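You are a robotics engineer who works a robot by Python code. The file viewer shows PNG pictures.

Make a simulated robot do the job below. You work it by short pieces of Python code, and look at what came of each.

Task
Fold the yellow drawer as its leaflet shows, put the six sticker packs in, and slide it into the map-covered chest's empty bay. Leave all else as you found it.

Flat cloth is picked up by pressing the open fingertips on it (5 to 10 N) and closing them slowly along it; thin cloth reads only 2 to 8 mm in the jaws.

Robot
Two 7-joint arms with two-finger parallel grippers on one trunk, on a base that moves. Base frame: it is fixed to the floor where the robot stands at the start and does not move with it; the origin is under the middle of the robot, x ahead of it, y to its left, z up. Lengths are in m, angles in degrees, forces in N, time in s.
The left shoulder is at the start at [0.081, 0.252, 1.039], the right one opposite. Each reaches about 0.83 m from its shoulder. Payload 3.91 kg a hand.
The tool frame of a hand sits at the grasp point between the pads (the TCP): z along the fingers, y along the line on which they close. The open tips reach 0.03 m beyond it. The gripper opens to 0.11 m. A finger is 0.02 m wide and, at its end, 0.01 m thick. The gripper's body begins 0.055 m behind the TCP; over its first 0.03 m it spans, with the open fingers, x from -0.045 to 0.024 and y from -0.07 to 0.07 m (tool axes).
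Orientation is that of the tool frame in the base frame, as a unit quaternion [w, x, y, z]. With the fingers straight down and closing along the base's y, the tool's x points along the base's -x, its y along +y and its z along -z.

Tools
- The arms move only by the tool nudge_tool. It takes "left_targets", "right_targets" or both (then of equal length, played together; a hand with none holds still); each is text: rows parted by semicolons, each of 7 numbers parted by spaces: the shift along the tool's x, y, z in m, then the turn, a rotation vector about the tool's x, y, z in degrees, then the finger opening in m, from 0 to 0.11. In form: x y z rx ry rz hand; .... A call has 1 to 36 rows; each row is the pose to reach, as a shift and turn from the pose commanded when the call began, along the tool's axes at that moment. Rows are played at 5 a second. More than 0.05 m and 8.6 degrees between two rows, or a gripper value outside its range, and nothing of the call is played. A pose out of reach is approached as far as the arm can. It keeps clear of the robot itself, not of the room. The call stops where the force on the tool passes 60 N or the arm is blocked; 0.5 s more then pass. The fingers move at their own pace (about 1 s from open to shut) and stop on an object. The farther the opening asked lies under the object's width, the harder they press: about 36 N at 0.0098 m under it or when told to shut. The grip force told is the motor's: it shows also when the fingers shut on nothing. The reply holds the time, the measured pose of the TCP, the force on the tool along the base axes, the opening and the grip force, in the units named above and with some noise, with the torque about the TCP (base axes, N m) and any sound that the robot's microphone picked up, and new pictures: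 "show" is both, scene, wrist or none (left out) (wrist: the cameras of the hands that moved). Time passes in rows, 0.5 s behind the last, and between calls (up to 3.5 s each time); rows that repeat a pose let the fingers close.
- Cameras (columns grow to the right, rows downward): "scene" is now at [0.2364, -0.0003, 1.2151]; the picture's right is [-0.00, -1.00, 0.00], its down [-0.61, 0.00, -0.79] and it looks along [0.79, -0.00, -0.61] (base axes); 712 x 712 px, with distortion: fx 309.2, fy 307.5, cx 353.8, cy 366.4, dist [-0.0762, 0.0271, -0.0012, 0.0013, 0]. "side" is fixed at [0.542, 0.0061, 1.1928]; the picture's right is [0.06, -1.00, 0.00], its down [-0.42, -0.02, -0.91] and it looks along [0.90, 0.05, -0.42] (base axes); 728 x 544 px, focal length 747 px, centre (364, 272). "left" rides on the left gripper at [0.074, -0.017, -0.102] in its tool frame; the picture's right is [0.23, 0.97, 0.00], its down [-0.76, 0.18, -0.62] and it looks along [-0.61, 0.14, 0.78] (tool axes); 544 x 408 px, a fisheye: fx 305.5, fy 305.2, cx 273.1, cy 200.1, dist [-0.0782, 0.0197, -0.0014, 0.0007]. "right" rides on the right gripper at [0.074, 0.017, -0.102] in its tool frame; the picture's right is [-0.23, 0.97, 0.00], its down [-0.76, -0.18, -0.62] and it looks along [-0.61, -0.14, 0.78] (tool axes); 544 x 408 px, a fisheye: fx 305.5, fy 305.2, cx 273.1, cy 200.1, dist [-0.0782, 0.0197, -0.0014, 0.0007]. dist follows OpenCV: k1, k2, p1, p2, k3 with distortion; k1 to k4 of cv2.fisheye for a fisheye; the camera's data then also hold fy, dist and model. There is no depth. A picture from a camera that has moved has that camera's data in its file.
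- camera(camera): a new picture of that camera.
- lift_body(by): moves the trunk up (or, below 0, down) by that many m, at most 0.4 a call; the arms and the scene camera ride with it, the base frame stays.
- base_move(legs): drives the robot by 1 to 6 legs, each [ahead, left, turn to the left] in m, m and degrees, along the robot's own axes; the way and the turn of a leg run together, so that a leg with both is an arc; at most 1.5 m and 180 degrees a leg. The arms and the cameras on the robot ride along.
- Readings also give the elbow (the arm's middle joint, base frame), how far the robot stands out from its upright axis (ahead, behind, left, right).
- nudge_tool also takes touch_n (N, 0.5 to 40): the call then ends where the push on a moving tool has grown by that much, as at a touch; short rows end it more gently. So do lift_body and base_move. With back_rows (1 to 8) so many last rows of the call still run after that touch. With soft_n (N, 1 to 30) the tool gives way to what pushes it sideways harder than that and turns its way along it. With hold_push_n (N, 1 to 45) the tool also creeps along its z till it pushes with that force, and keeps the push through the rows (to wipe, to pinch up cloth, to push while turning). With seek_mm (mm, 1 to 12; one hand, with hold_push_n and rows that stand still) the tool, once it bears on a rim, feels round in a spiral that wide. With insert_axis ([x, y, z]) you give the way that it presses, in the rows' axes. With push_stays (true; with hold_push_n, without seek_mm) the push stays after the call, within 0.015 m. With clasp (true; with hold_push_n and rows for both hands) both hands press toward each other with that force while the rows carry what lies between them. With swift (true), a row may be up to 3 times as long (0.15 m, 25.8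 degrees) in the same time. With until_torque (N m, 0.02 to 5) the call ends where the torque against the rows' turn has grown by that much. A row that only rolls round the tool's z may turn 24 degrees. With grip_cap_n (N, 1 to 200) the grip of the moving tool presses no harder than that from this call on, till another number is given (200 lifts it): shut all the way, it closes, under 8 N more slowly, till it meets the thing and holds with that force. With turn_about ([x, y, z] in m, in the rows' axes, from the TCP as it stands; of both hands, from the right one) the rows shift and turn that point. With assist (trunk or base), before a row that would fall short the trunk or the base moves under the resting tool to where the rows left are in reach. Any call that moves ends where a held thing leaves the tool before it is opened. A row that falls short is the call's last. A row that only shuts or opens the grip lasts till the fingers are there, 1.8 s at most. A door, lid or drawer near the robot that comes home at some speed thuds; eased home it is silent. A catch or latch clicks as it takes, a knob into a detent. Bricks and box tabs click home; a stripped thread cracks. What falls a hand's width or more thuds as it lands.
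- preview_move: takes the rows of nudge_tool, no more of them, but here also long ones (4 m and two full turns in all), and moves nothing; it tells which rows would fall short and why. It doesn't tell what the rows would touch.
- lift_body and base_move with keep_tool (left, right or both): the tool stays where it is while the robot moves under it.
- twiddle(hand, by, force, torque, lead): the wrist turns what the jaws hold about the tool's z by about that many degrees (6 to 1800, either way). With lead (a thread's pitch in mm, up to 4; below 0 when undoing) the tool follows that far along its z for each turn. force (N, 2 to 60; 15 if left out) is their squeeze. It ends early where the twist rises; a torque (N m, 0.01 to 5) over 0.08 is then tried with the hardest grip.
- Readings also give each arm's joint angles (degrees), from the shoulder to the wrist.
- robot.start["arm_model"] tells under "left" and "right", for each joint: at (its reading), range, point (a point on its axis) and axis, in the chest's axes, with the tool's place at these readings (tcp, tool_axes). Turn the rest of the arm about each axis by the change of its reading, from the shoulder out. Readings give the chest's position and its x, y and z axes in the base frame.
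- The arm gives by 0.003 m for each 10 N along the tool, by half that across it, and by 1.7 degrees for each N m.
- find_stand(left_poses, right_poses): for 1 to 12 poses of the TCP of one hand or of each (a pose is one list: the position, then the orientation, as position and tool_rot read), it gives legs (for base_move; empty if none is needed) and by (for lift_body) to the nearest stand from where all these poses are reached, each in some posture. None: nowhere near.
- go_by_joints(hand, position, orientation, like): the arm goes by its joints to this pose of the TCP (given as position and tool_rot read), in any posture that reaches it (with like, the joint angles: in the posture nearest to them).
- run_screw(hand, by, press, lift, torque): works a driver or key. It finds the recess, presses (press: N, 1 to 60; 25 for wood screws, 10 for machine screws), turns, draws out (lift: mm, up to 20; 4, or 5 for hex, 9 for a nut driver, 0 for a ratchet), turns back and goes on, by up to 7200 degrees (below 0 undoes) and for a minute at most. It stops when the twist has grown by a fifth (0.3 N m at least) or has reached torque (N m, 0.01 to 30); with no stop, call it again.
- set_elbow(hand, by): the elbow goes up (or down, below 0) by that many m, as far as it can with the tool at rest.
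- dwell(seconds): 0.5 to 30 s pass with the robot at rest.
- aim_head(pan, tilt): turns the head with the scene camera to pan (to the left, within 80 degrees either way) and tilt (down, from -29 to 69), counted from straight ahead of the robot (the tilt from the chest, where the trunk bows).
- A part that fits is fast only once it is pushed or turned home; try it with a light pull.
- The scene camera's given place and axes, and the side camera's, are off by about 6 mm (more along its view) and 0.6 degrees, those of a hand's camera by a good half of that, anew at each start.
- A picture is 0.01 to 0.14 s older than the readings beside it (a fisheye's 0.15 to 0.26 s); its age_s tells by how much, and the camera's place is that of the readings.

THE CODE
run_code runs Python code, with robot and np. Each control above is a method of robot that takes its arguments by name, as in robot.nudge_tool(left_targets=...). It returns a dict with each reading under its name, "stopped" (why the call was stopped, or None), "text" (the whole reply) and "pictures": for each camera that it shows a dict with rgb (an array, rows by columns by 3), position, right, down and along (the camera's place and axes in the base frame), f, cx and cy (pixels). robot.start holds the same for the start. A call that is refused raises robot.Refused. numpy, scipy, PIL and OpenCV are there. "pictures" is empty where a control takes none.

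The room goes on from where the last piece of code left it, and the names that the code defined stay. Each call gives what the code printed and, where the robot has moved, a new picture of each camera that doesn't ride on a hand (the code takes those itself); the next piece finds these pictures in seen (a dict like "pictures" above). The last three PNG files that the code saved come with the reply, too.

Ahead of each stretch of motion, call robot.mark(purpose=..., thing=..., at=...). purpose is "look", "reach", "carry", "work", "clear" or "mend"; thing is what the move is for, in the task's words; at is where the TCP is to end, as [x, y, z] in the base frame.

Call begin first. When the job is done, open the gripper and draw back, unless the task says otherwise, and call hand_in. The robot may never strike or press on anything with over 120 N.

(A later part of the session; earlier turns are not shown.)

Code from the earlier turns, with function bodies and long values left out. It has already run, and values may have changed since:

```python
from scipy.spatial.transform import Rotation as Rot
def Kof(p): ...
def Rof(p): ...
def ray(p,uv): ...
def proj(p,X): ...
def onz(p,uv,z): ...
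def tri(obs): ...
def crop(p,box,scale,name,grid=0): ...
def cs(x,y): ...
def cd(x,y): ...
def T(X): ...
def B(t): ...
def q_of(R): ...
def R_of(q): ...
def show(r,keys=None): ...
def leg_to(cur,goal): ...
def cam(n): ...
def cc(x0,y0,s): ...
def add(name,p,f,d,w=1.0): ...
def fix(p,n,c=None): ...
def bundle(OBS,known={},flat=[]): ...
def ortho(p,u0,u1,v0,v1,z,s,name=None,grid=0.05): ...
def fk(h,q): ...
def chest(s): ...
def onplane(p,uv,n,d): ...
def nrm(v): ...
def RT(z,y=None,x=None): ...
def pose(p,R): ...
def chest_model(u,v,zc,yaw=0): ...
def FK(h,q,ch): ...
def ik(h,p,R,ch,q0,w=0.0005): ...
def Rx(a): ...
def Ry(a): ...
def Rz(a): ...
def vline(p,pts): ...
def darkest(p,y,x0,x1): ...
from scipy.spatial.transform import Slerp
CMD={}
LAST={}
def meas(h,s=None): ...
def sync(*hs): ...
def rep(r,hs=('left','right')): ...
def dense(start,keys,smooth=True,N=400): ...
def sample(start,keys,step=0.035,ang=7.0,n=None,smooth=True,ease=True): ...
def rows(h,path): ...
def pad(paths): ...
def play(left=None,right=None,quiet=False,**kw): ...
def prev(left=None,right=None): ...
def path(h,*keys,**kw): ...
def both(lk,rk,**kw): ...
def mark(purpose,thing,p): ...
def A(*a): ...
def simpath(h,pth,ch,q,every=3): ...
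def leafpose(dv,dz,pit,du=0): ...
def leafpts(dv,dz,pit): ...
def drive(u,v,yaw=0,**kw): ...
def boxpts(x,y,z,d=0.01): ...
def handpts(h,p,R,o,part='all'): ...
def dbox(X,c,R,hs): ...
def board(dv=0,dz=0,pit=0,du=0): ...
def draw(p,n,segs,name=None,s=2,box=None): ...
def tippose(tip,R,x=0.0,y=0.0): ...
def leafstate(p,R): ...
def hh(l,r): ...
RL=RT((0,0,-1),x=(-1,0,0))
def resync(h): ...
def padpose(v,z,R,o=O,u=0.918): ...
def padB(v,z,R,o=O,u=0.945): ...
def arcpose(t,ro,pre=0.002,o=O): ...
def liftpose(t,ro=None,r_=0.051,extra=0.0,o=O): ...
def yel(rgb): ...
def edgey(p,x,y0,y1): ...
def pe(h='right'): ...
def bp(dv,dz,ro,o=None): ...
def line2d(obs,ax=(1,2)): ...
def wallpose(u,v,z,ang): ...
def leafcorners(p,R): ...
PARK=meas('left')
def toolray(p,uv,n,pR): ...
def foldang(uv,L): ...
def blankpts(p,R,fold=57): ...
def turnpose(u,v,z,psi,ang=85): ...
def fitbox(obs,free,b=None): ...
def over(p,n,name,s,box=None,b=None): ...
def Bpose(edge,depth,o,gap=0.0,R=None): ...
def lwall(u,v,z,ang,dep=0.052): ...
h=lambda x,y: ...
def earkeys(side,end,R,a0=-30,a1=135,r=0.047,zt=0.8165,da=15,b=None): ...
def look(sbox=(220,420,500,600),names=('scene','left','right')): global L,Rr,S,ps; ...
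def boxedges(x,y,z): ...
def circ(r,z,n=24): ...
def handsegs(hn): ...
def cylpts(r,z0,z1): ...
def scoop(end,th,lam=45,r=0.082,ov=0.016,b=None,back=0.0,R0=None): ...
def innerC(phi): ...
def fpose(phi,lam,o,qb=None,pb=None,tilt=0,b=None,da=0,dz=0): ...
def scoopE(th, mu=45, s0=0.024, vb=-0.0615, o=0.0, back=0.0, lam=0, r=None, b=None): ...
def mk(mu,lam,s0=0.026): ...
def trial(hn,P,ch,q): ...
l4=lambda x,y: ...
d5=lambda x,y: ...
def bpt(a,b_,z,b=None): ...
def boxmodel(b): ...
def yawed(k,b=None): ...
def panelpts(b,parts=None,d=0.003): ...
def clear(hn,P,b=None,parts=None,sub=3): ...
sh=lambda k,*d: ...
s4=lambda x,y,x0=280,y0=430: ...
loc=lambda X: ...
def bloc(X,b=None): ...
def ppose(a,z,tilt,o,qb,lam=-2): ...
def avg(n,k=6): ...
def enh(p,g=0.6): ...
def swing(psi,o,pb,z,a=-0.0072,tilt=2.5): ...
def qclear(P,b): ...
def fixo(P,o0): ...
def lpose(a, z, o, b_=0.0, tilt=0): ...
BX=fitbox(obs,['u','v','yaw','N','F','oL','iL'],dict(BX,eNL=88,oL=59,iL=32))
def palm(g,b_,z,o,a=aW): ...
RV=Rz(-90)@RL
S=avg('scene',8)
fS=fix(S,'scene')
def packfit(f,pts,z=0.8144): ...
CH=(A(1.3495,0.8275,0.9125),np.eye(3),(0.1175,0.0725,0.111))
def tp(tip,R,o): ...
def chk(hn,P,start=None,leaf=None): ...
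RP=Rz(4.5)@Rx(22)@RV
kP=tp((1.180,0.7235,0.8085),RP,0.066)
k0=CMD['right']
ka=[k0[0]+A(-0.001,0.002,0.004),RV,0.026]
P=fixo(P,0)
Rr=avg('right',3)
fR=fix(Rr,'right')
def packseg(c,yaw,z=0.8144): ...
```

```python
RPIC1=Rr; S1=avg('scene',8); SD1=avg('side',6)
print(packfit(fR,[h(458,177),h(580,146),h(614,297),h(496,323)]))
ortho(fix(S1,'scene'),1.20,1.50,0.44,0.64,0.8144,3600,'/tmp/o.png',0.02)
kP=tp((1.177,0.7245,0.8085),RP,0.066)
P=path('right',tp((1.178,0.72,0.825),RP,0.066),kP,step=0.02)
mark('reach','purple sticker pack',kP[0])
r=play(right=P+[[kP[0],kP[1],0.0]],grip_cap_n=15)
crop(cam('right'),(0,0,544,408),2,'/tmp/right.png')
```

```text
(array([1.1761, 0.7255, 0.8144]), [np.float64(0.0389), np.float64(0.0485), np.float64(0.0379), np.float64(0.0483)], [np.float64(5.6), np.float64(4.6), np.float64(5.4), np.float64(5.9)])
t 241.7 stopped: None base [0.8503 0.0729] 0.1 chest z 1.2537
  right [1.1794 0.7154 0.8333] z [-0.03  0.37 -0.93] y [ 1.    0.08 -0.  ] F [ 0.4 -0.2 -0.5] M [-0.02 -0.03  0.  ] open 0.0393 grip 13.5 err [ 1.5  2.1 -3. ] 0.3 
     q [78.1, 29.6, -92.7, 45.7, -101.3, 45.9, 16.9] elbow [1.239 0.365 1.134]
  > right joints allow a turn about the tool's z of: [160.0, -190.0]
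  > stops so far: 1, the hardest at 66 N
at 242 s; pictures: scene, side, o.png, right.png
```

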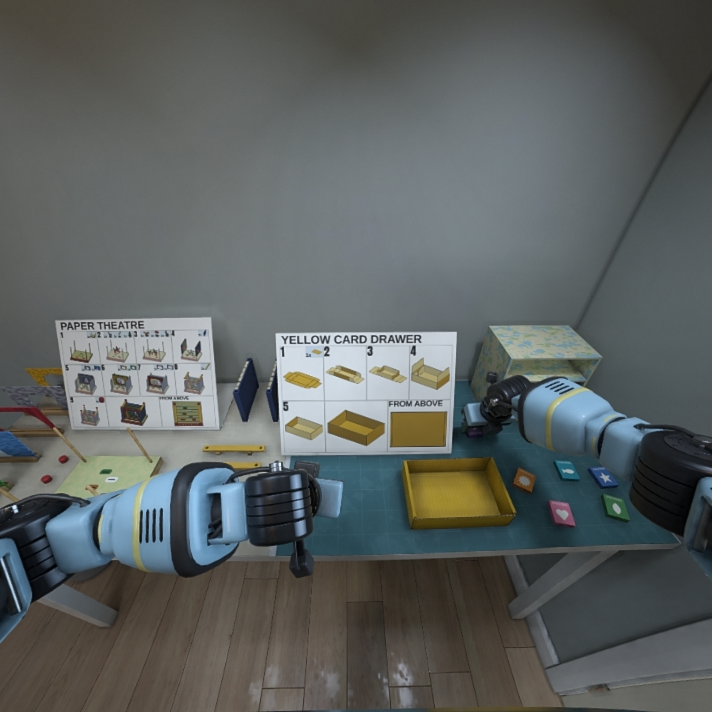

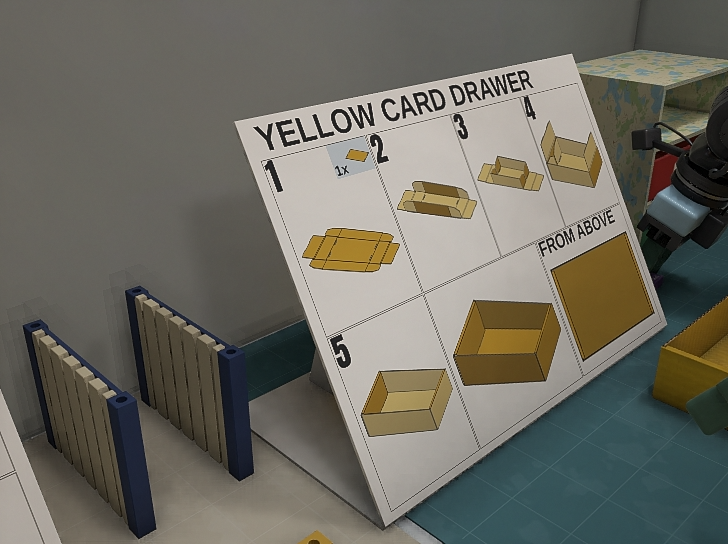

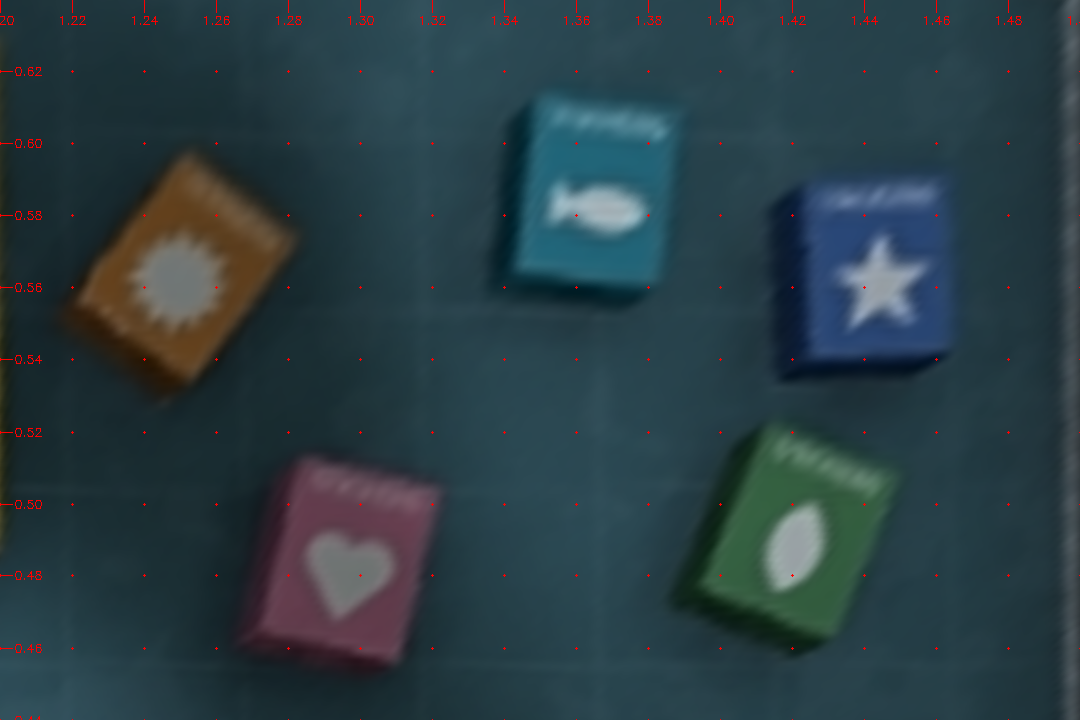

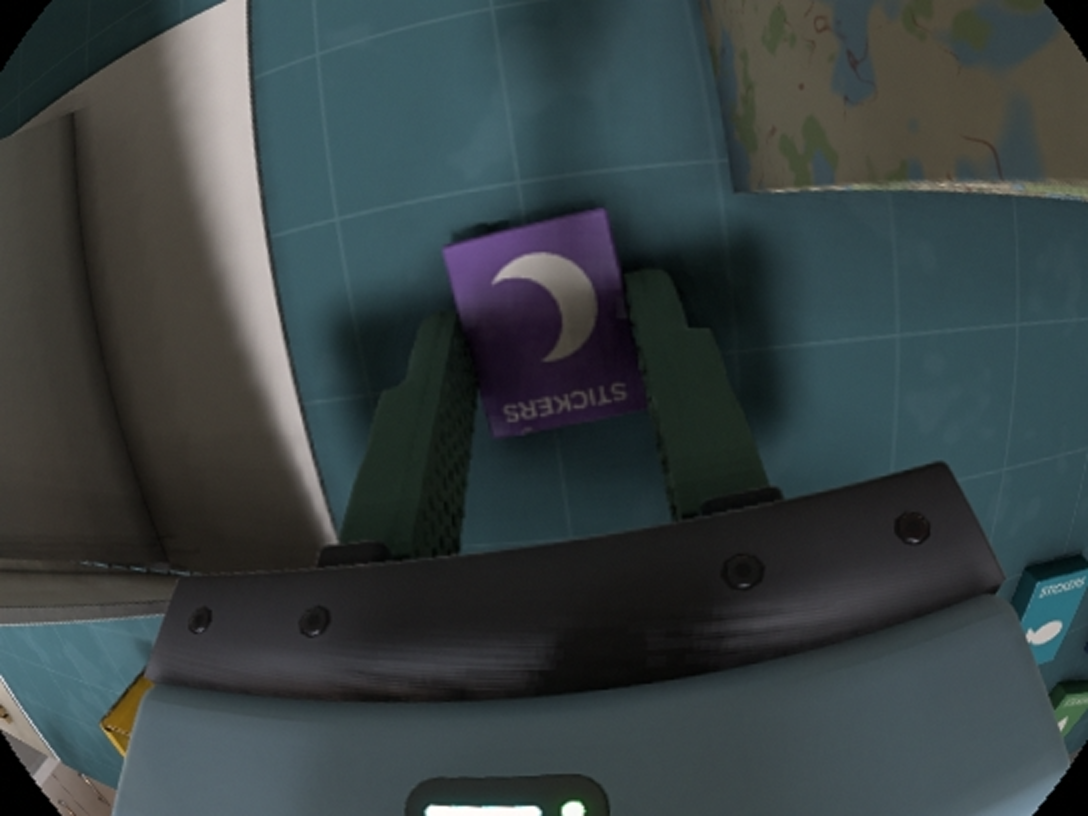

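```python
RPIC2=avg('right',4)
PK={'orange':((1.2525,0.565),-37),'pink':((1.298,0.485),-12.5),'teal':((1.366,0.587),-6.5),'blue':((1.4445,0.566),1.5),'green':((1.4225,0.4925),-20)}
RQ=Rx(22)@RV
kD=tp((1.0735,0.535,0.8085),RQ,0.0)
P=path('right',tp((1.178,0.712,0.842),RP,0),tp((1.168,0.655,0.885),Rz(3)@RQ,0),tp((1.105,0.565,0.89),RQ,0),tp((1.0745,0.536,0.86),RQ,0),tp((1.0735,0.535,0.825),RQ,0))+[tp((1.0735,0.535,0.813),RQ,0),kD]
Pc=[[k[0],k[1],0.04] for k in P]; chk('right',Pc,start=[CMD['right'][0],CMD['right'][1],0.04])
for k in P: print((k[0]+k[1]@A(0,0,0.03)).round(3))
mark('carry','purple sticker pack',kD[0])
r=play(right=P)
crop(cam('right'),(0,0,544,408),2,'/tmp/right.png')
```

```text
leaf,chest,wall,mat [  8.5  17.8 271.8   2.4] rows 12
{'N': (np.float64(19.9), 11.0), 'F': (np.float64(29.2), 4.0), 'sR': (np.float64(29.9), 4.3), 'iR': (np.float64(29.9), 4.3)}
[1.178 0.719 0.827]
[1.177 0.701 0.856]
[1.173 0.675 0.877]
[1.164 0.643 0.886]
[1.146 0.614 0.888]
[1.124 0.587 0.89 ]
[1.102 0.561 0.889]
[1.08  0.541 0.873]
[1.074 0.535 0.841]
[1.074 0.535 0.825]
[1.074 0.535 0.813]
[1.074 0.535 0.808]
t 244.6 stopped: None base [0.8503 0.0729] 0.1 chest z 1.2538
  right [1.0735 0.5245 0.8366] z [ 0.    0.37 -0.93] y [ 1. -0.  0.] F [ 1.4 -1.4  4.9] M [ 0.02 -0.02 -0.03] open 0.0393 grip 13.3 err [0.  0.7 0.3] 0.4 
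     q [75.3, 45.7, -100.5, 105.1, -138.6, 61.2, 76.1] elbow [1.317 0.315 1.139]
  > right joints allow a turn about the tool's z of: [140.0, -280.0]
  > stops so far: 1, the hardest at 66 N
at 245 s; pictures: scene, side, right.png
```

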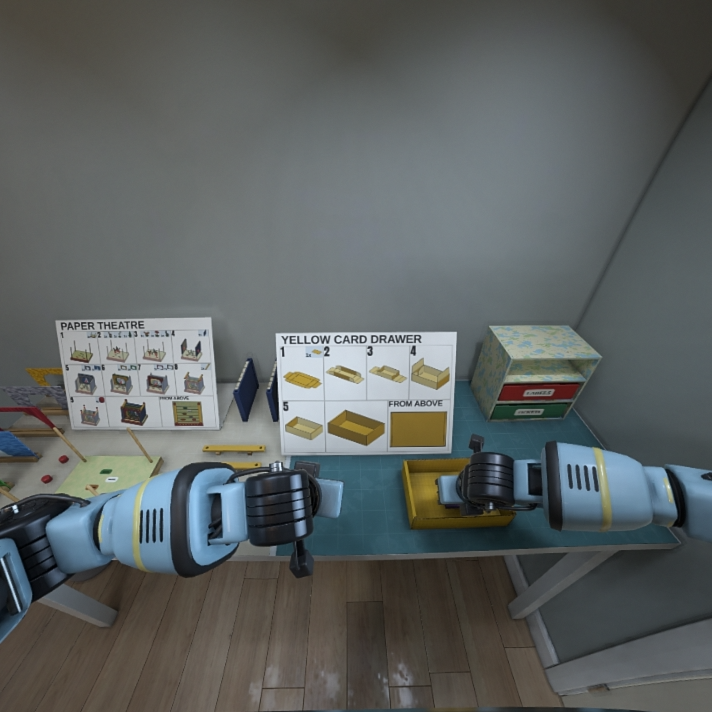

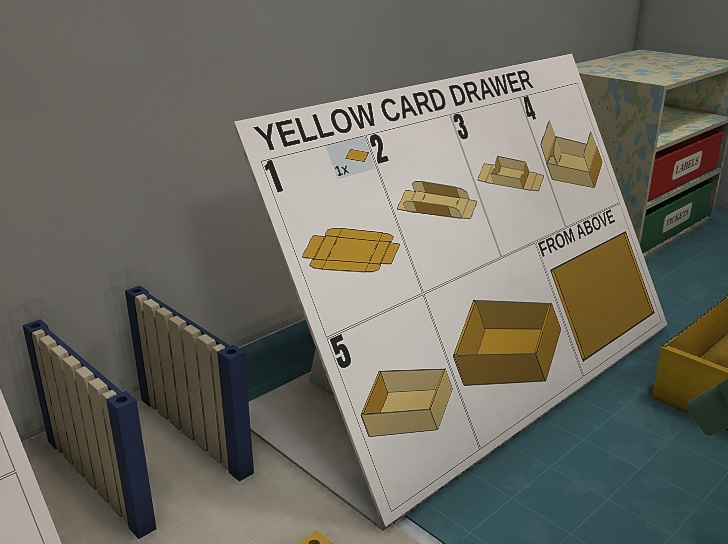

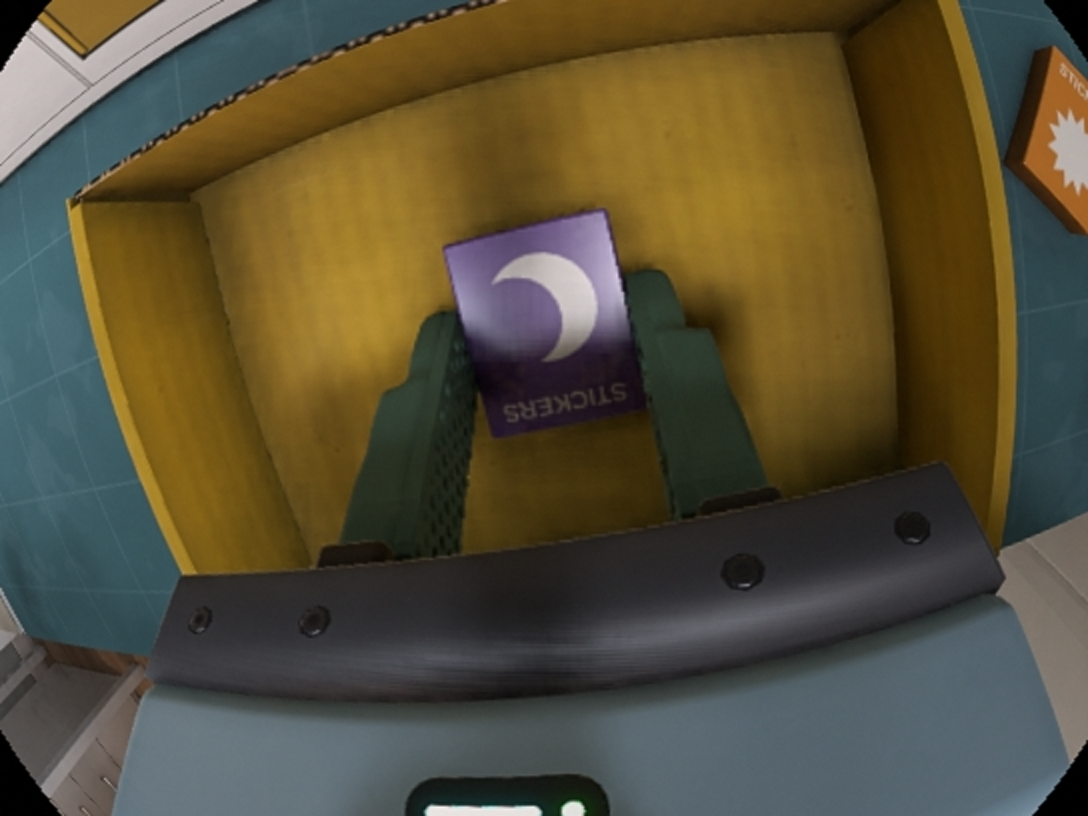

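```python
Rr=avg('right',3); fR=fix(Rr,'right')
print('floor corners',T(onz(fR,np.array([h(190,196),h(843,38)]),0.8037)).round(4))
print('purple',packfit(fR,[h(444,247),h(606,209),h(645,408),h(494,437)],0.8160))
def reach(nm,o=0.068,zt=0.8065,run=True):
    (u,v),yaw=PK[nm]; Rg=Rz(yaw)@RL; k0=CMD['right']; t0=k0[0]+k0[1]@A(0,0,0.03); c=A(u,v,zt)
    Rm=lambda f: Slerp([0,1],Rot.from_matrix([k0[1],Rg]))(f).as_matrix()
    ue=max(1.205,u-0.05); ve=t0[1]+(v-t0[1])*(ue-t0[0])/(u-t0[0])
    ks=[tp(A(t0[0]+0.002,t0[1],t0[2]+0.025),k0[1],k0[2]),tp(A(t0[0]+0.02,t0[1]+0.002,0.876),Rm(0.12),k0[2]),tp(A(ue,ve,0.878),Rm(0.85),o),tp(A(u-0.003,v,0.84),Rg,o),tp(c+A(0,0,0.008),Rg,o)]
    P=fixo(path('right',*ks,step=0.042,ang=8)+[tp(c,Rg,o)],k0[2]); chk('right',P)
    if run:
        mark('reach',nm+' sticker pack',P[-1][0]); r=play(right=P+[tp(c,Rg,0.0)]); return r
    return P
k0=CMD['right']
CMD['right']=[k0[0],k0[1],0.054]; P=reach('orange',run=False); CMD['right']=k0
for k in P: print((k[0]+k[1]@A(0,0,0.03)).round(3),k[2])
```

```text
floor corners [[0.9736 0.5956 0.8037]
 [1.168  0.595  0.8037]]
purple (array([1.0726, 0.5315, 0.816 ]), [np.float64(0.0387), np.float64(0.0483), np.float64(0.0379), np.float64(0.0483)], [np.float64(0.4), np.float64(-0.4), np.float64(0.5), np.float64(0.6)])
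leaf,chest,wall,mat [102.8 105.  208.    2.4] rows 12
{'eNR': (np.float64(27.0), 6.7), 'eFR': (np.float64(26.2), 4.3), 'oR': (np.float64(15.7), 7.7), 'sR': (np.float64(15.7), 7.7), 'iR': (np.float64(18.0), 7.3)}
[1.075 0.535 0.829] 0.054
[1.085 0.536 0.865] 0.054
[1.103 0.538 0.877] 0.054
[1.12  0.541 0.877] 0.05785940747157374
[1.138 0.544 0.878] 0.05785940747157374
[1.157 0.548 0.878] 0.06273421069582547
[1.177 0.552 0.878] 0.06273421069582547
[1.201 0.556 0.878] 0.0676090139200772
[1.232 0.562 0.863] 0.0676090139200772
[1.251 0.565 0.832] 0.0676090139200772
[1.252 0.565 0.814] 0.0676090139200772
[1.252 0.565 0.806] 0.0676090139200772
at 245 s; pictures: none, as the robot has not moved
```

```python
BX.update(u=1.072,v=0.5315)
def reach(nm,o=0.068,zt=0.8065,run=True):
    (u,v),yaw=PK[nm]; Rg=Rz(yaw)@RL; k0=CMD['right']; t0=k0[0]+k0[1]@A(0,0,0.03); c=A(u,v,zt)
    Rm=lambda f: Slerp([0,1],Rot.from_matrix([k0[1],Rg]))(f).as_matrix()
    ue=max(1.205,u-0.06); ve=t0[1]+(v-t0[1])*(ue-t0[0])/(u-t0[0])
    ks=[tp(A(t0[0]+0.001,t0[1],(t0[2]+0.876)/2-0.005),k0[1],k0[2]),tp(A(t0[0]+0.022,t0[1]+(v-t0[1])*0.1,0.876),Rm(0.2),k0[2]),tp(A(ue,ve,0.876),Rm(0.75),o),tp(A(u-0.003,v,0.838),Rg,o),tp(c+A(0,0,0.008),Rg,o)]
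    P=fixo(path('right',*ks,step=0.042,ang=8)+[tp(c,Rg,o)],k0[2]); chk('right',P)
    if run:
        mark('reach',nm+' sticker pack',P[-1][0]); r=play(right=P+[tp(c,Rg,0.0)]); return r
    return P
k0=CMD['right']; mark('clear','purple sticker pack',k0[0])
r=play(right=[[k0[0],k0[1],0.054]],quiet=True)
r=reach('orange')
crop(cam('right'),(0,0,544,408),2,'/tmp/right.png')
```

```text
leaf,chest,wall,mat [102.8 105.  208.    2.4] rows 11
{'eNR': (np.float64(26.1), 5.7), 'eFR': (np.float64(24.4), 3.7), 'oR': (np.float64(15.8), 6.3), 'sR': (np.float64(15.8), 6.3), 'iR': (np.float64(18.2), 6.3)}
t 249.4 stopped: None base [0.8503 0.0729] 0.1 chest z 1.2536
  right [1.2562 0.5647 0.8349] z [-0.   -0.01 -1.  ] y [ 0.6   0.8  -0.01] F [-0.7  0.5  0.5] M [0. 0. 0.] open 0.0493 grip 13.3 err [ 3.7 -0.3 -1.6] 0.4 
     q [83.0, 50.2, -103.3, 72.3, -92.5, 61.8, -28.9] elbow [1.339 0.311 1.172]
  > right joints allow a turn about the tool's z of: [200.0, -140.0]
  > stops so far: 1, the hardest at 66 N
at 249 s; pictures: scene, side, right.png
```

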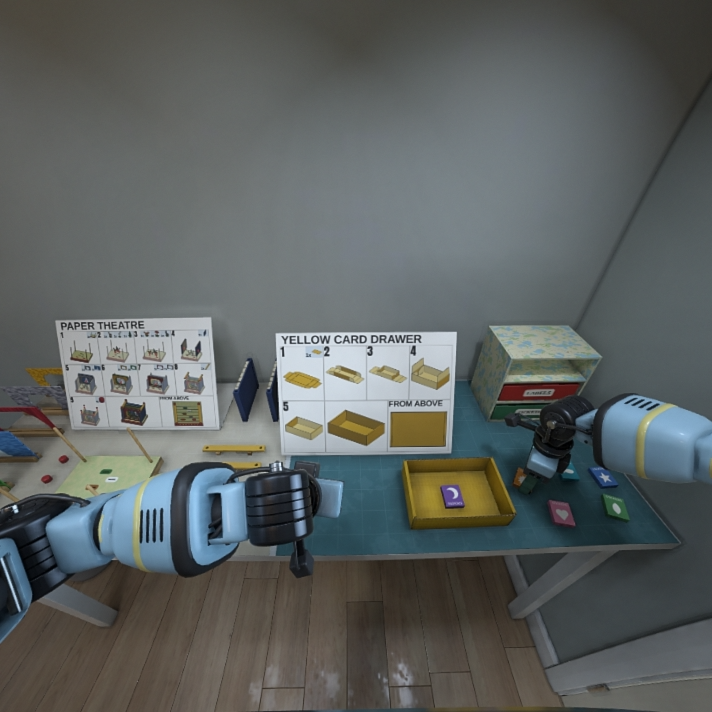

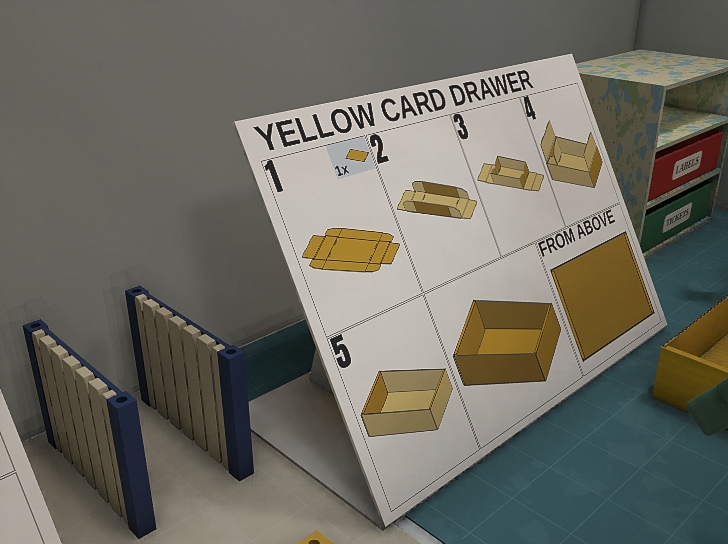

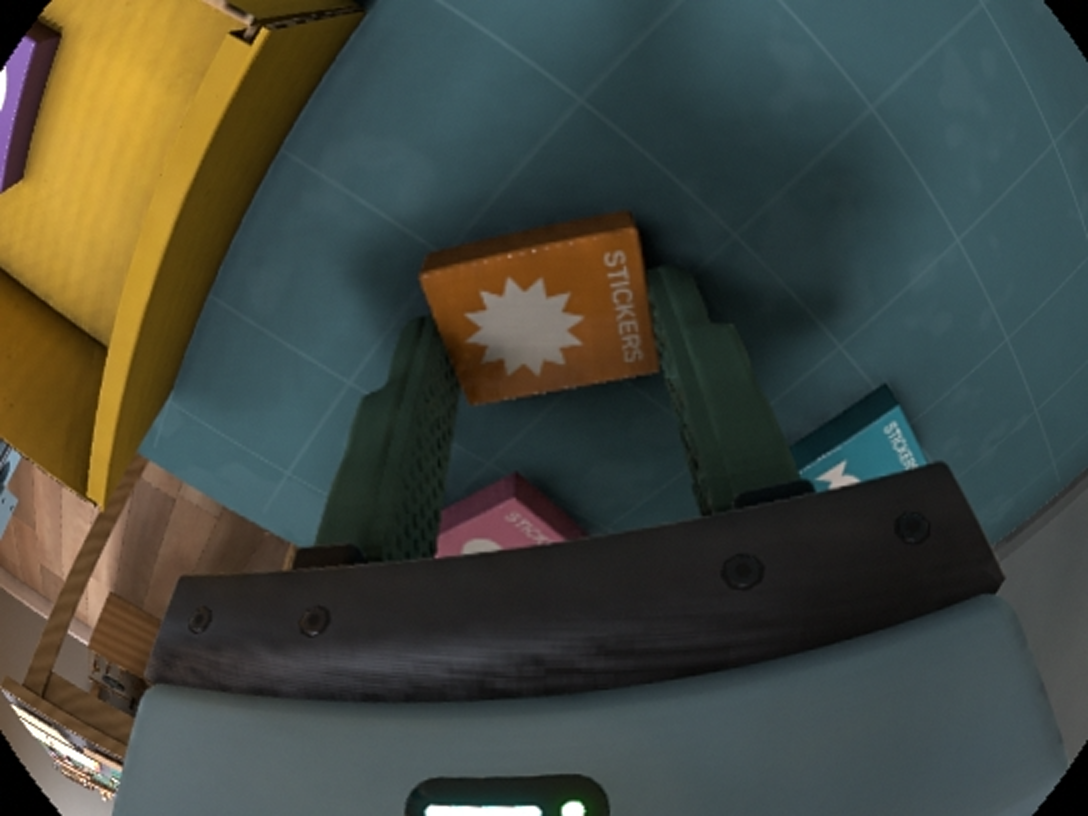

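```python
Rr=cam('right'); fR=fix(Rr,'right')
for z in(0.8124,0.8134,0.8144):
    print(z,packfit(fR,[h(420,273),h(636,227),h(660,372),h(471,404)],z), T(onz(fR,np.array(h(636,227)),z)).round(4))
print(T(onz(fR,np.array(h(628,212)),0.8024)).round(4))
TH=0.011
def put(nm,a,level,run=True):
    (u,v),yaw=PK[nm]; k0=CMD['right']; pm,Rg=meas('right'); t0=k0[0]+k0[1]@A(0,0,0.03)
    dx=(A(u,v,0)-pm)@Rg[:,0]   # pack's middle along the tool's x
    zt=pm[2]-0.03+0.0035+level*TH
    c=bpt(a,0,zt)-RL[:,0]*dx
    Rm=lambda f: Slerp([0,1],Rot.from_matrix([k0[1],RL]))(f).as_matrix()
    ue=max(1.225,u-0.06); ve=c[1]+(v-c[1])*(ue-c[0])/(u-c[0])
    ks=[tp(A(t0[0]-0.003,t0[1],0.838),k0[1],0),tp(A(ue,ve,0.878),Rm(0.3),0),tp(A(c[0]+0.02,c[1]+(v-c[1])*0.1,0.878),Rm(0.9),0),tp(A(c[0]+0.001,c[1],(0.878+zt)/2),RL,0),tp(c+A(0,0,0.007),RL,0)]
    P=path('right',*ks,step=0.04,ang=8)+[tp(c,RL,0)]
    chk('right',[[k[0],k[1],0.05] for k in P]+[tp(c,RL,0.061)],start=[k0[0],k0[1],0.05]); print('dx',round(dx,4),'c',c)
    if run:
        mark('carry',nm+' sticker pack',P[-1][0]); r=play(right=P+[tp(c,RL,0.061)]); return r
    return P
r=put('orange',-0.053,0)
crop(cam('right'),(0,0,544,408),2,'/tmp/right.png')
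```

```text
0.8124 (array([1.2545, 0.5667, 0.8124]), [np.float64(0.0504), np.float64(0.0408), np.float64(0.0502), np.float64(0.0401)], [np.float64(-37.2), np.float64(-37.2), np.float64(-38.0), np.float64(-36.9)]) [1.2536 0.599  0.8124]
0.8134 (array([1.2541, 0.5672, 0.8134]), [np.float64(0.05), np.float64(0.0405), np.float64(0.0498), np.float64(0.0398)], [np.float64(-37.2), np.float64(-37.2), np.float64(-38.0), np.float64(-36.9)]) [1.2532 0.5992 0.8134]
0.8144 (array([1.2537, 0.5677, 0.8144]), [np.float64(0.0496), np.float64(0.0401), np.float64(0.0494), np.float64(0.0395)], [np.float64(-37.2), np.float64(-37.2), np.float64(-38.0), np.float64(-36.9)]) [1.2529 0.5994 0.8144]
[1.2532 0.5985 0.8024]
leaf,chest,wall,mat [ 74.8 105.  208.    4.1] rows 12
{'N': (np.float64(21.3), 11.0), 'eNR': (np.float64(28.6), 3.3), 'F': (np.float64(20.1), 11.0), 'eFR': (np.float64(23.8), 3.3), 'oR': (np.float64(22.8), 2.7), 'sR': (np.float64(22.8), 3.0), 'iR': (np.float64(22.8), 3.7)}
dx 0.0051 c [1.0241 0.5315 0.8084]
t 252.1 stopped: None base [0.8502 0.0729] 0.1 chest z 1.2535
  right [1.0252 0.5321 0.8356] z [ 0.   -0.01 -1.  ] y [-0.    1.   -0.01] F [ 0.5  0.2 -0.1] M [0.04 0.01 0.02] open 0.0613 grip 0.1 err [ 1.1  0.6 -2.8] 0.4 
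     q [84.5, 31.5, -106.4, 87.0, -103.0, 65.5, -29.7] elbow [1.25  0.371 1.162]
  > right joints allow a turn about the tool's z of: [210.0, -140.0]
  > stops so far: 1, the hardest at 66 N
at 252 s; pictures: scene, side, right.png
```

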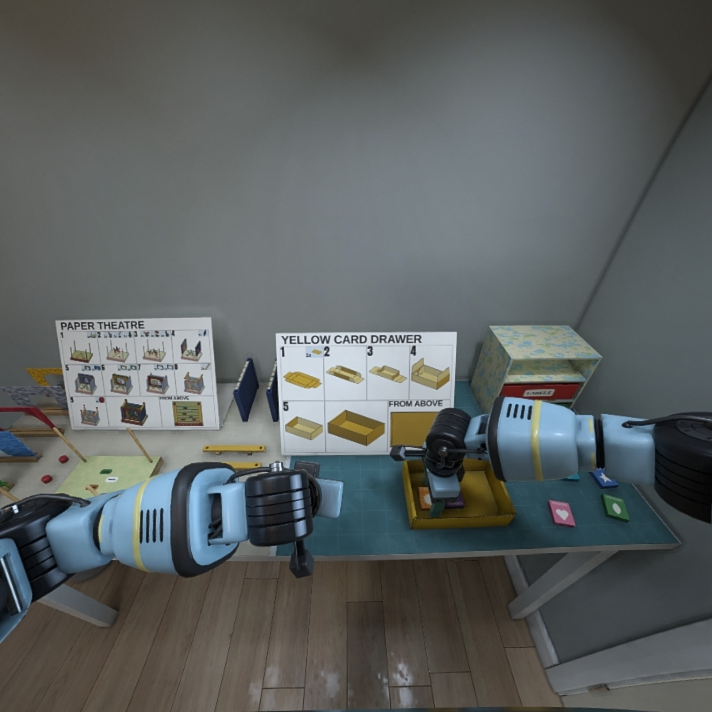

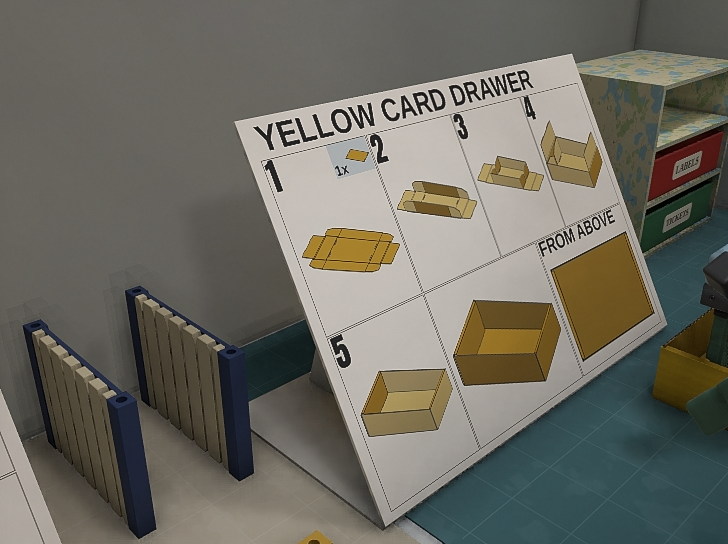

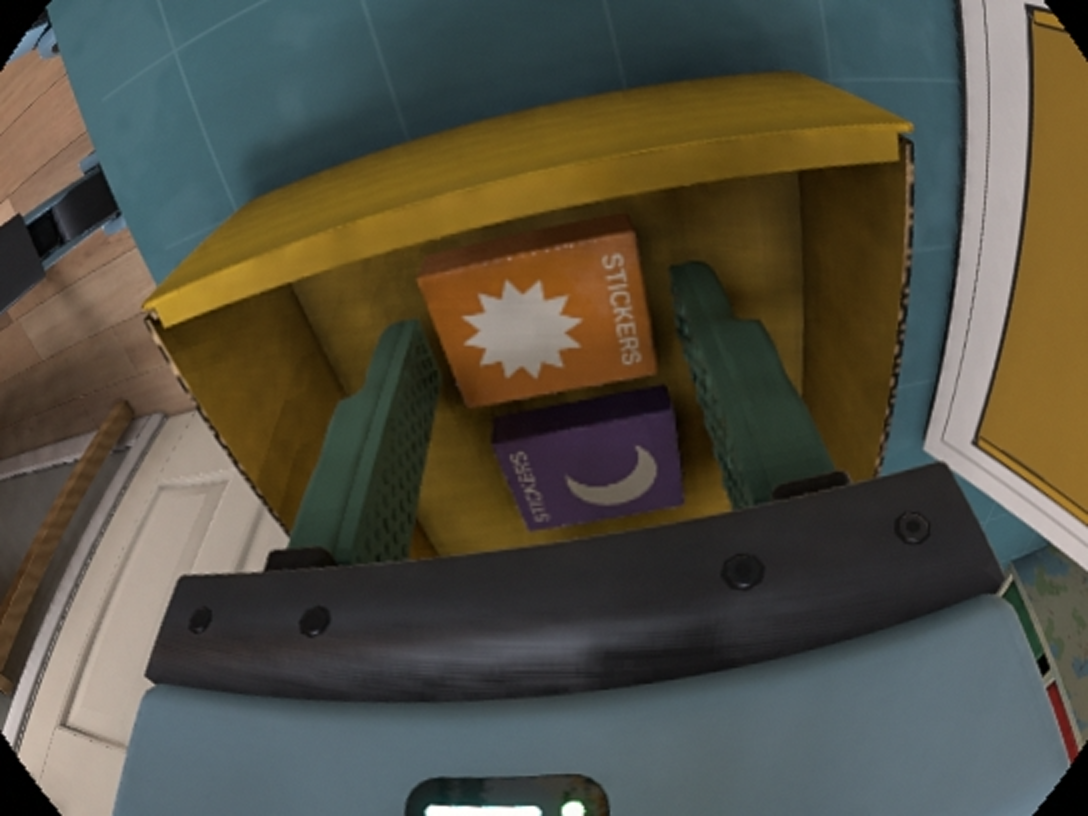

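```python
def held(): return 0.046<LAST['r']['right_opening']<0.052 and LAST['r']['right_grasp_force']>8
def remeas(nm):
    p=cam('right'); draw(p,'right',[packseg(*PK[nm],z=0.8134)],'/tmp/g_'+nm+'.png',1); return p
r=reach('pink',zt=0.8075); remeas('pink')
if held() and not r['stopped']:
    r=put('pink',0.053,0)
    crop(cam('right'),(0,0,544,408),1,'/tmp/right.png')
    if not r['stopped']:
        r=reach('teal',zt=0.8075); remeas('teal')
```

```text
leaf,chest,wall,mat [ 74.8 190.5 171.3   5.1] rows 11
{'N': (np.float64(20.4), 4.7), 'eNR': (np.float64(21.4), 4.7), 'F': (np.float64(21.0), 0.0), 'eFR': (np.float64(25.5), 4.0), 'oR': (np.float64(20.8), 4.7), 'sR': (np.float64(20.8), 4.0), 'iR': (np.float64(20.8), 4.0)}
t 256.0 stopped: None base [0.8503 0.0729] 0.1 chest z 1.2536
  right [1.2996 0.4872 0.8358] z [-0.   -0.01 -1.  ] y [ 0.22  0.98 -0.01] F [ 0.4 -0.   0.2] M [0.   0.01 0.02] open 0.0492 grip 12.6 err [ 1.6  2.2 -1.7] 0.4 
     q [84.2, 64.8, -108.2, 88.6, -96.8, 57.6, -50.6] elbow [1.392 0.244 1.194]
  > right joints allow a turn about the tool's z of: [220.0, -120.0]
  > stops so far: 1, the hardest at 66 N
leaf,chest,wall,mat [ 75.5 175.  171.3   5.1] rows 10
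{'N': (np.float64(21.3), 9.0), 'eNR': (np.float64(21.1), 4.3), 'F': (np.float64(20.1), 9.0), 'eFR': (np.float64(22.4), 4.3), 'oR': (np.float64(20.5), 4.3), 'sR': (np.float64(20.0), 4.7), 'iR': (np.float64(20.0), 4.7)}
dx 0.0004 c [1.1254 0.5315 0.8093]
t 258.3 stopped: None base [0.8502 0.0729] 0.1 chest z 1.2532
  right [1.1278 0.5297 0.8393] z [-0.   -0.01 -1.  ] y [ 0.    1.   -0.01] F [1.3 0.  0.2] M [ 0.01 -0.02  0.01] open 0.0612 grip 0.1 err [ 2.4 -1.8  0. ] 0.4 
     q [84.5, 45.0, -105.6, 90.1, -102.1, 63.8, -40.5] elbow [1.314 0.33  1.172]
  > right joints allow a turn about the tool's z of: [210.0, -130.0]
  > stops so far: 1, the hardest at 66 N
leaf,chest,wall,mat [ 75.5 101.6 104.8   5.1] rows 10
{'N': (np.float64(23.2), 0.0), 'eNR': (np.float64(19.8), 1.7), 'F': (np.float64(21.4), 0.0), 'eFR': (np.float64(20.1), 1.3), 'oR': (np.float64(19.0), 1.7), 'sR': (np.float64(17.9), 1.3), 'iR': (np.float64(17.9), 1.3)}
t 262.0 stopped: None base [0.8503 0.0729] 0.1 chest z 1.2538
  right [1.3664 0.5894 0.8352] z [-0.   -0.01 -1.  ] y [ 0.11  0.99 -0.01] F [1.1 0.3 0.5] M [0.02 0.01 0.04] open 0.0494 grip 13.2 err [ 0.4  2.4 -2.3] 0.4 
     q [79.5, 47.9, -98.0, 46.6, -83.7, 64.0, -85.4] elbow [1.327 0.316 1.157]
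  > right joints allow a turn about the tool's z of: [260.0, -80.0]
  > stops so far: 1, the hardest at 66 N
at 262 s; pictures: scene, side, g_pink.png, right.png, g_teal.png
```

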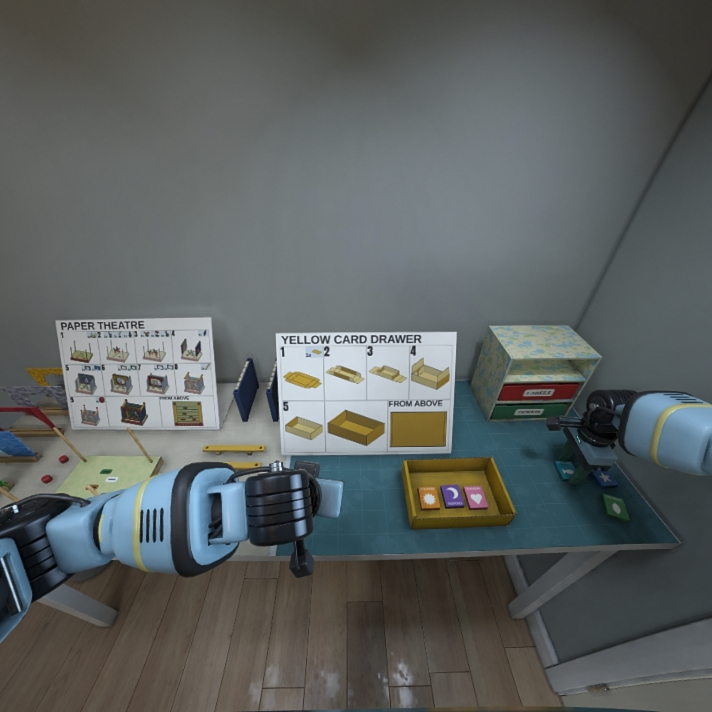

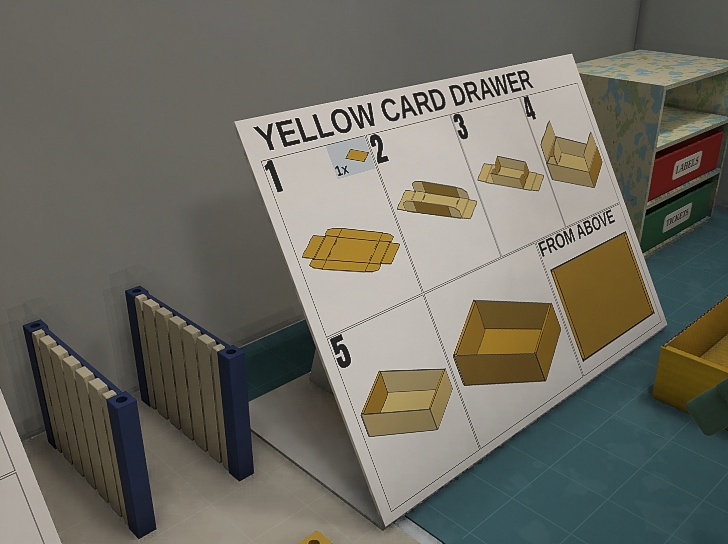

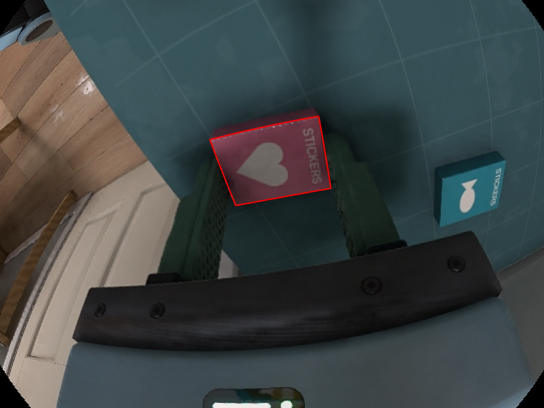

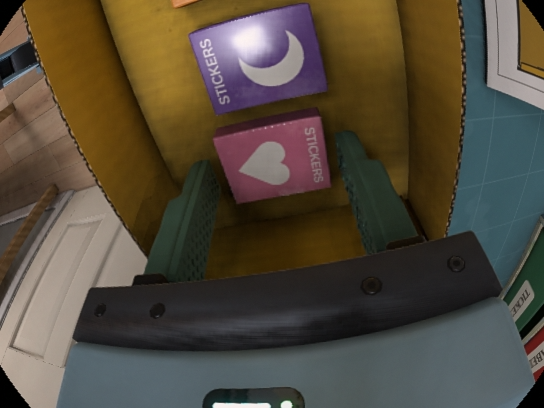

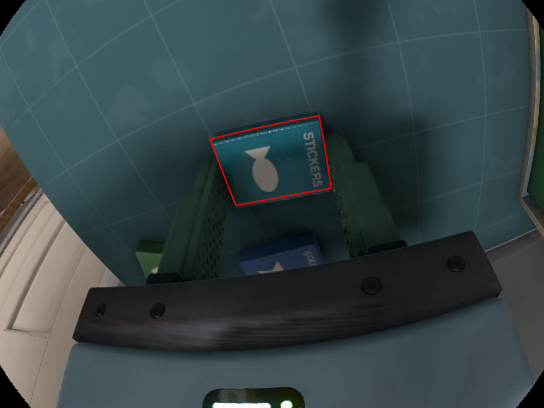

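```python
S2=avg('scene',10); SD2=avg('side',8)
r=put('teal',-0.054,1)
crop(cam('right'),(0,0,544,408),1,'/tmp/right.png')
if not r['stopped']:
    r=reach('blue',o=0.067,zt=0.808); remeas('blue')
```

```text
leaf,chest,wall,mat [ 76.6 101.6 104.8   5.1] rows 14
{'N': (np.float64(21.9), 13.0), 'F': (np.float64(20.3), 13.0), 'eFR': (np.float64(23.4), 5.3), 'oR': (np.float64(22.8), 5.7), 'sR': (np.float64(22.8), 5.3), 'iR': (np.float64(22.8), 5.3)}
dx -0.0008 c [1.0172 0.5315 0.8197]
t 265.2 stopped: None base [0.8503 0.0729] 0.1 chest z 1.2535
  right [1.0196 0.5316 0.8493] z [-0.   -0.01 -1.  ] y [-0.    1.   -0.01] F [0.2 0.1 0.7] M [ 0.03 -0.    0.01] open 0.0612 grip 0.1 err [ 2.4  0.1 -0.4] 0.5 
     q [85.7, 31.5, -105.7, 88.6, -102.3, 67.0, -28.9] elbow [1.25  0.374 1.169]
  > right joints allow a turn about the tool's z of: [200.0, -140.0]
  > stops so far: 1, the hardest at 66 N
leaf,chest,wall,mat [ 76.6 124.4  27.9   5.6] rows 15
{'N': (np.float64(27.0), 0.0), 'eNR': (np.float64(22.2), 4.3), 'F': (np.float64(23.2), 4.7), 'eFR': (np.float64(21.7), 4.7), 'oR': (np.float64(20.8), 4.3), 'sR': (np.float64(20.8), 4.3), 'iR': (np.float64(20.8), 4.3)}
t 269.7 stopped: None base [0.8503 0.0729] 0.1 chest z 1.2536
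  right [1.4467 0.5663 0.8343] z [-0. -0. -1.] y [-0.03  1.   -0.  ] F [ 0.1 -0.5 -0.5] M [ 0.01 -0.03  0.01] open 0.0494 grip 12.4 err [ 2.2  0.3 -3.7] 0.4 
     q [77.0, 47.4, -96.2, 29.9, -76.9, 65.2, -111.3] elbow [1.324 0.313 1.15 ]
  > right joints allow a turn about the tool's z of: [280.0, -60.0]
  > stops so far: 1, the hardest at 66 N
at 270 s; pictures: scene, side, right.png, g_blue.png
```

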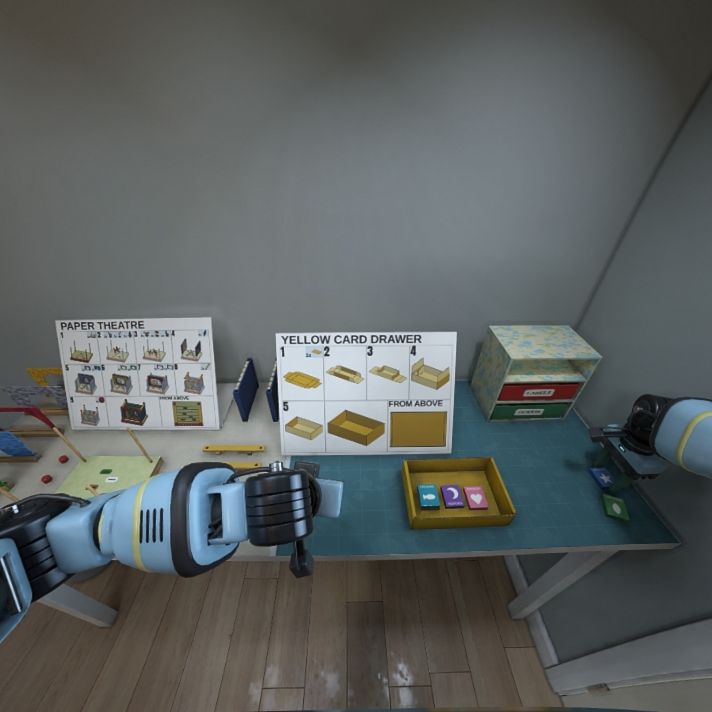

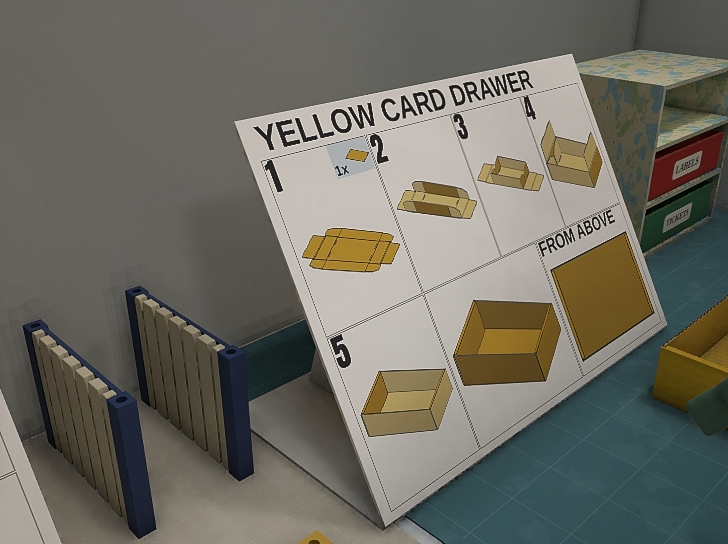

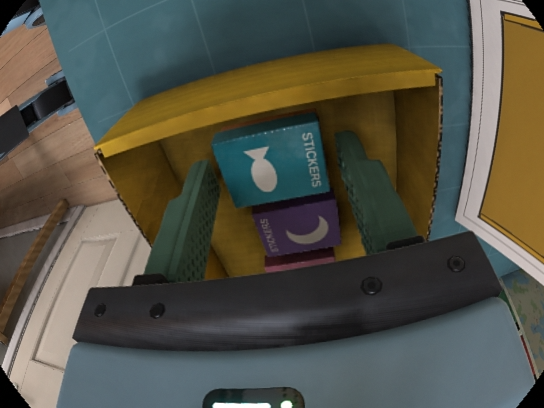

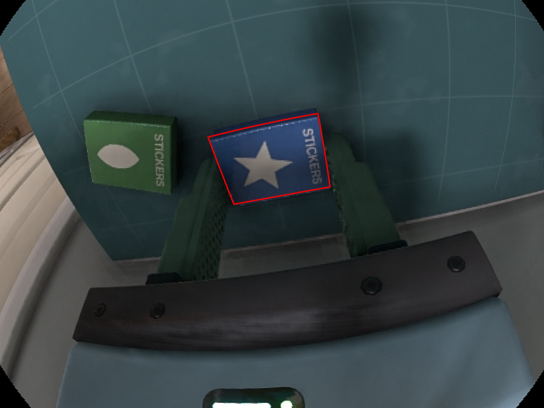

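```python
S3=avg('scene',12); SD3=avg('side',8)
r=put('blue',-0.001,1)
if not r['stopped']:
    r=reach('green',zt=0.8078); remeas('green')
    if held() and not r['stopped']:
        r=put('green',0.053,1)
crop(cam('right'),(0,0,544,408),2,'/tmp/right.png')
```

```text
leaf,chest,wall,mat [ 76.4 124.4  27.9   5.6] rows 15
{'N': (np.float64(21.8), 14.0), 'eNR': (np.float64(24.8), 8.0), 'F': (np.float64(20.3), 14.0), 'eFR': (np.float64(24.1), 7.7), 'oR': (np.float64(22.8), 7.7), 'sR': (np.float64(22.8), 8.0), 'iR': (np.float64(22.8), 8.0)}
dx -0.0004 c [1.0706 0.5315 0.8188]
t 273.0 stopped: None base [0.8502 0.0729] 0.1 chest z 1.2527
  right [1.0698 0.533  0.8491] z [-0.   -0.01 -1.  ] y [-0.    1.   -0.01] F [-0.3 -0.1  0.1] M [ 0.01 -0.    0.01] open 0.0609 grip 0.0 err [-0.8  1.5  0.3] 0.6 
     q [86.6, 38.1, -106.8, 90.1, -101.3, 65.3, -34.2] elbow [1.284 0.359 1.176]
  > right joints allow a turn about the tool's z of: [210.0, -140.0]
  > stops so far: 1, the hardest at 66 N
leaf,chest,wall,mat [ 76.4 176.   45.7   5.4] rows 13
{'N': (np.float64(25.0), 3.0), 'eNR': (np.float64(21.4), 3.0), 'F': (np.float64(25.1), 0.0), 'eFR': (np.float64(22.8), 3.0), 'oR': (np.float64(20.8), 3.3), 'sR': (np.float64(20.8), 3.3), 'iR': (np.float64(20.8), 3.3)}
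t 277.3 stopped: None base [0.8503 0.0729] 0.1 chest z 1.2527
  right [1.4236 0.4929 0.8372] z [-0.   -0.01 -1.  ] y [ 0.34  0.94 -0.01] F [-0.4 -0.1 -1.3] M [ 0.02 -0.01  0.01] open 0.0493 grip 12.3 err [ 1.1  0.4 -0.6] 0.5 
     q [81.7, 66.7, -105.3, 67.7, -84.0, 57.7, -69.8] elbow [1.396 0.233 1.189]
  > right joints allow a turn about the tool's z of: [240.0, -100.0]
  > stops so far: 1, the hardest at 66 N
leaf,chest,wall,mat [ 77.4 172.3  45.7   5.4] rows 13
{'N': (np.float64(22.0), 12.0), 'eNR': (np.float64(23.3), 7.3), 'F': (np.float64(20.3), 12.0), 'eFR': (np.float64(24.7), 7.3), 'oR': (np.float64(22.7), 7.3), 'sR': (np.float64(22.6), 7.7), 'iR': (np.float64(22.6), 7.7)}
dx -0.0007 c [1.1243 0.5315 0.8217]
t 280.2 stopped: None base [0.8502 0.0729] 0.1 chest z 1.2528
  right [1.1249 0.531  0.8503] z [ 0.01 -0.01 -1.  ] y [ 0.    1.   -0.01] F [-0.3  0.6 -0.1] M [0.01 0.01 0.  ] open 0.0615 grip 0.2 err [ 0.6 -0.5 -1.4] 0.6 
     q [87.0, 44.5, -107.3, 90.6, -100.6, 64.2, -39.8] elbow [1.315 0.337 1.177]
  > right joints allow a turn about the tool's z of: [210.0, -130.0]
  > stops so far: 1, the hardest at 66 N
at 280 s; pictures: scene, side, g_green.png, right.png
```

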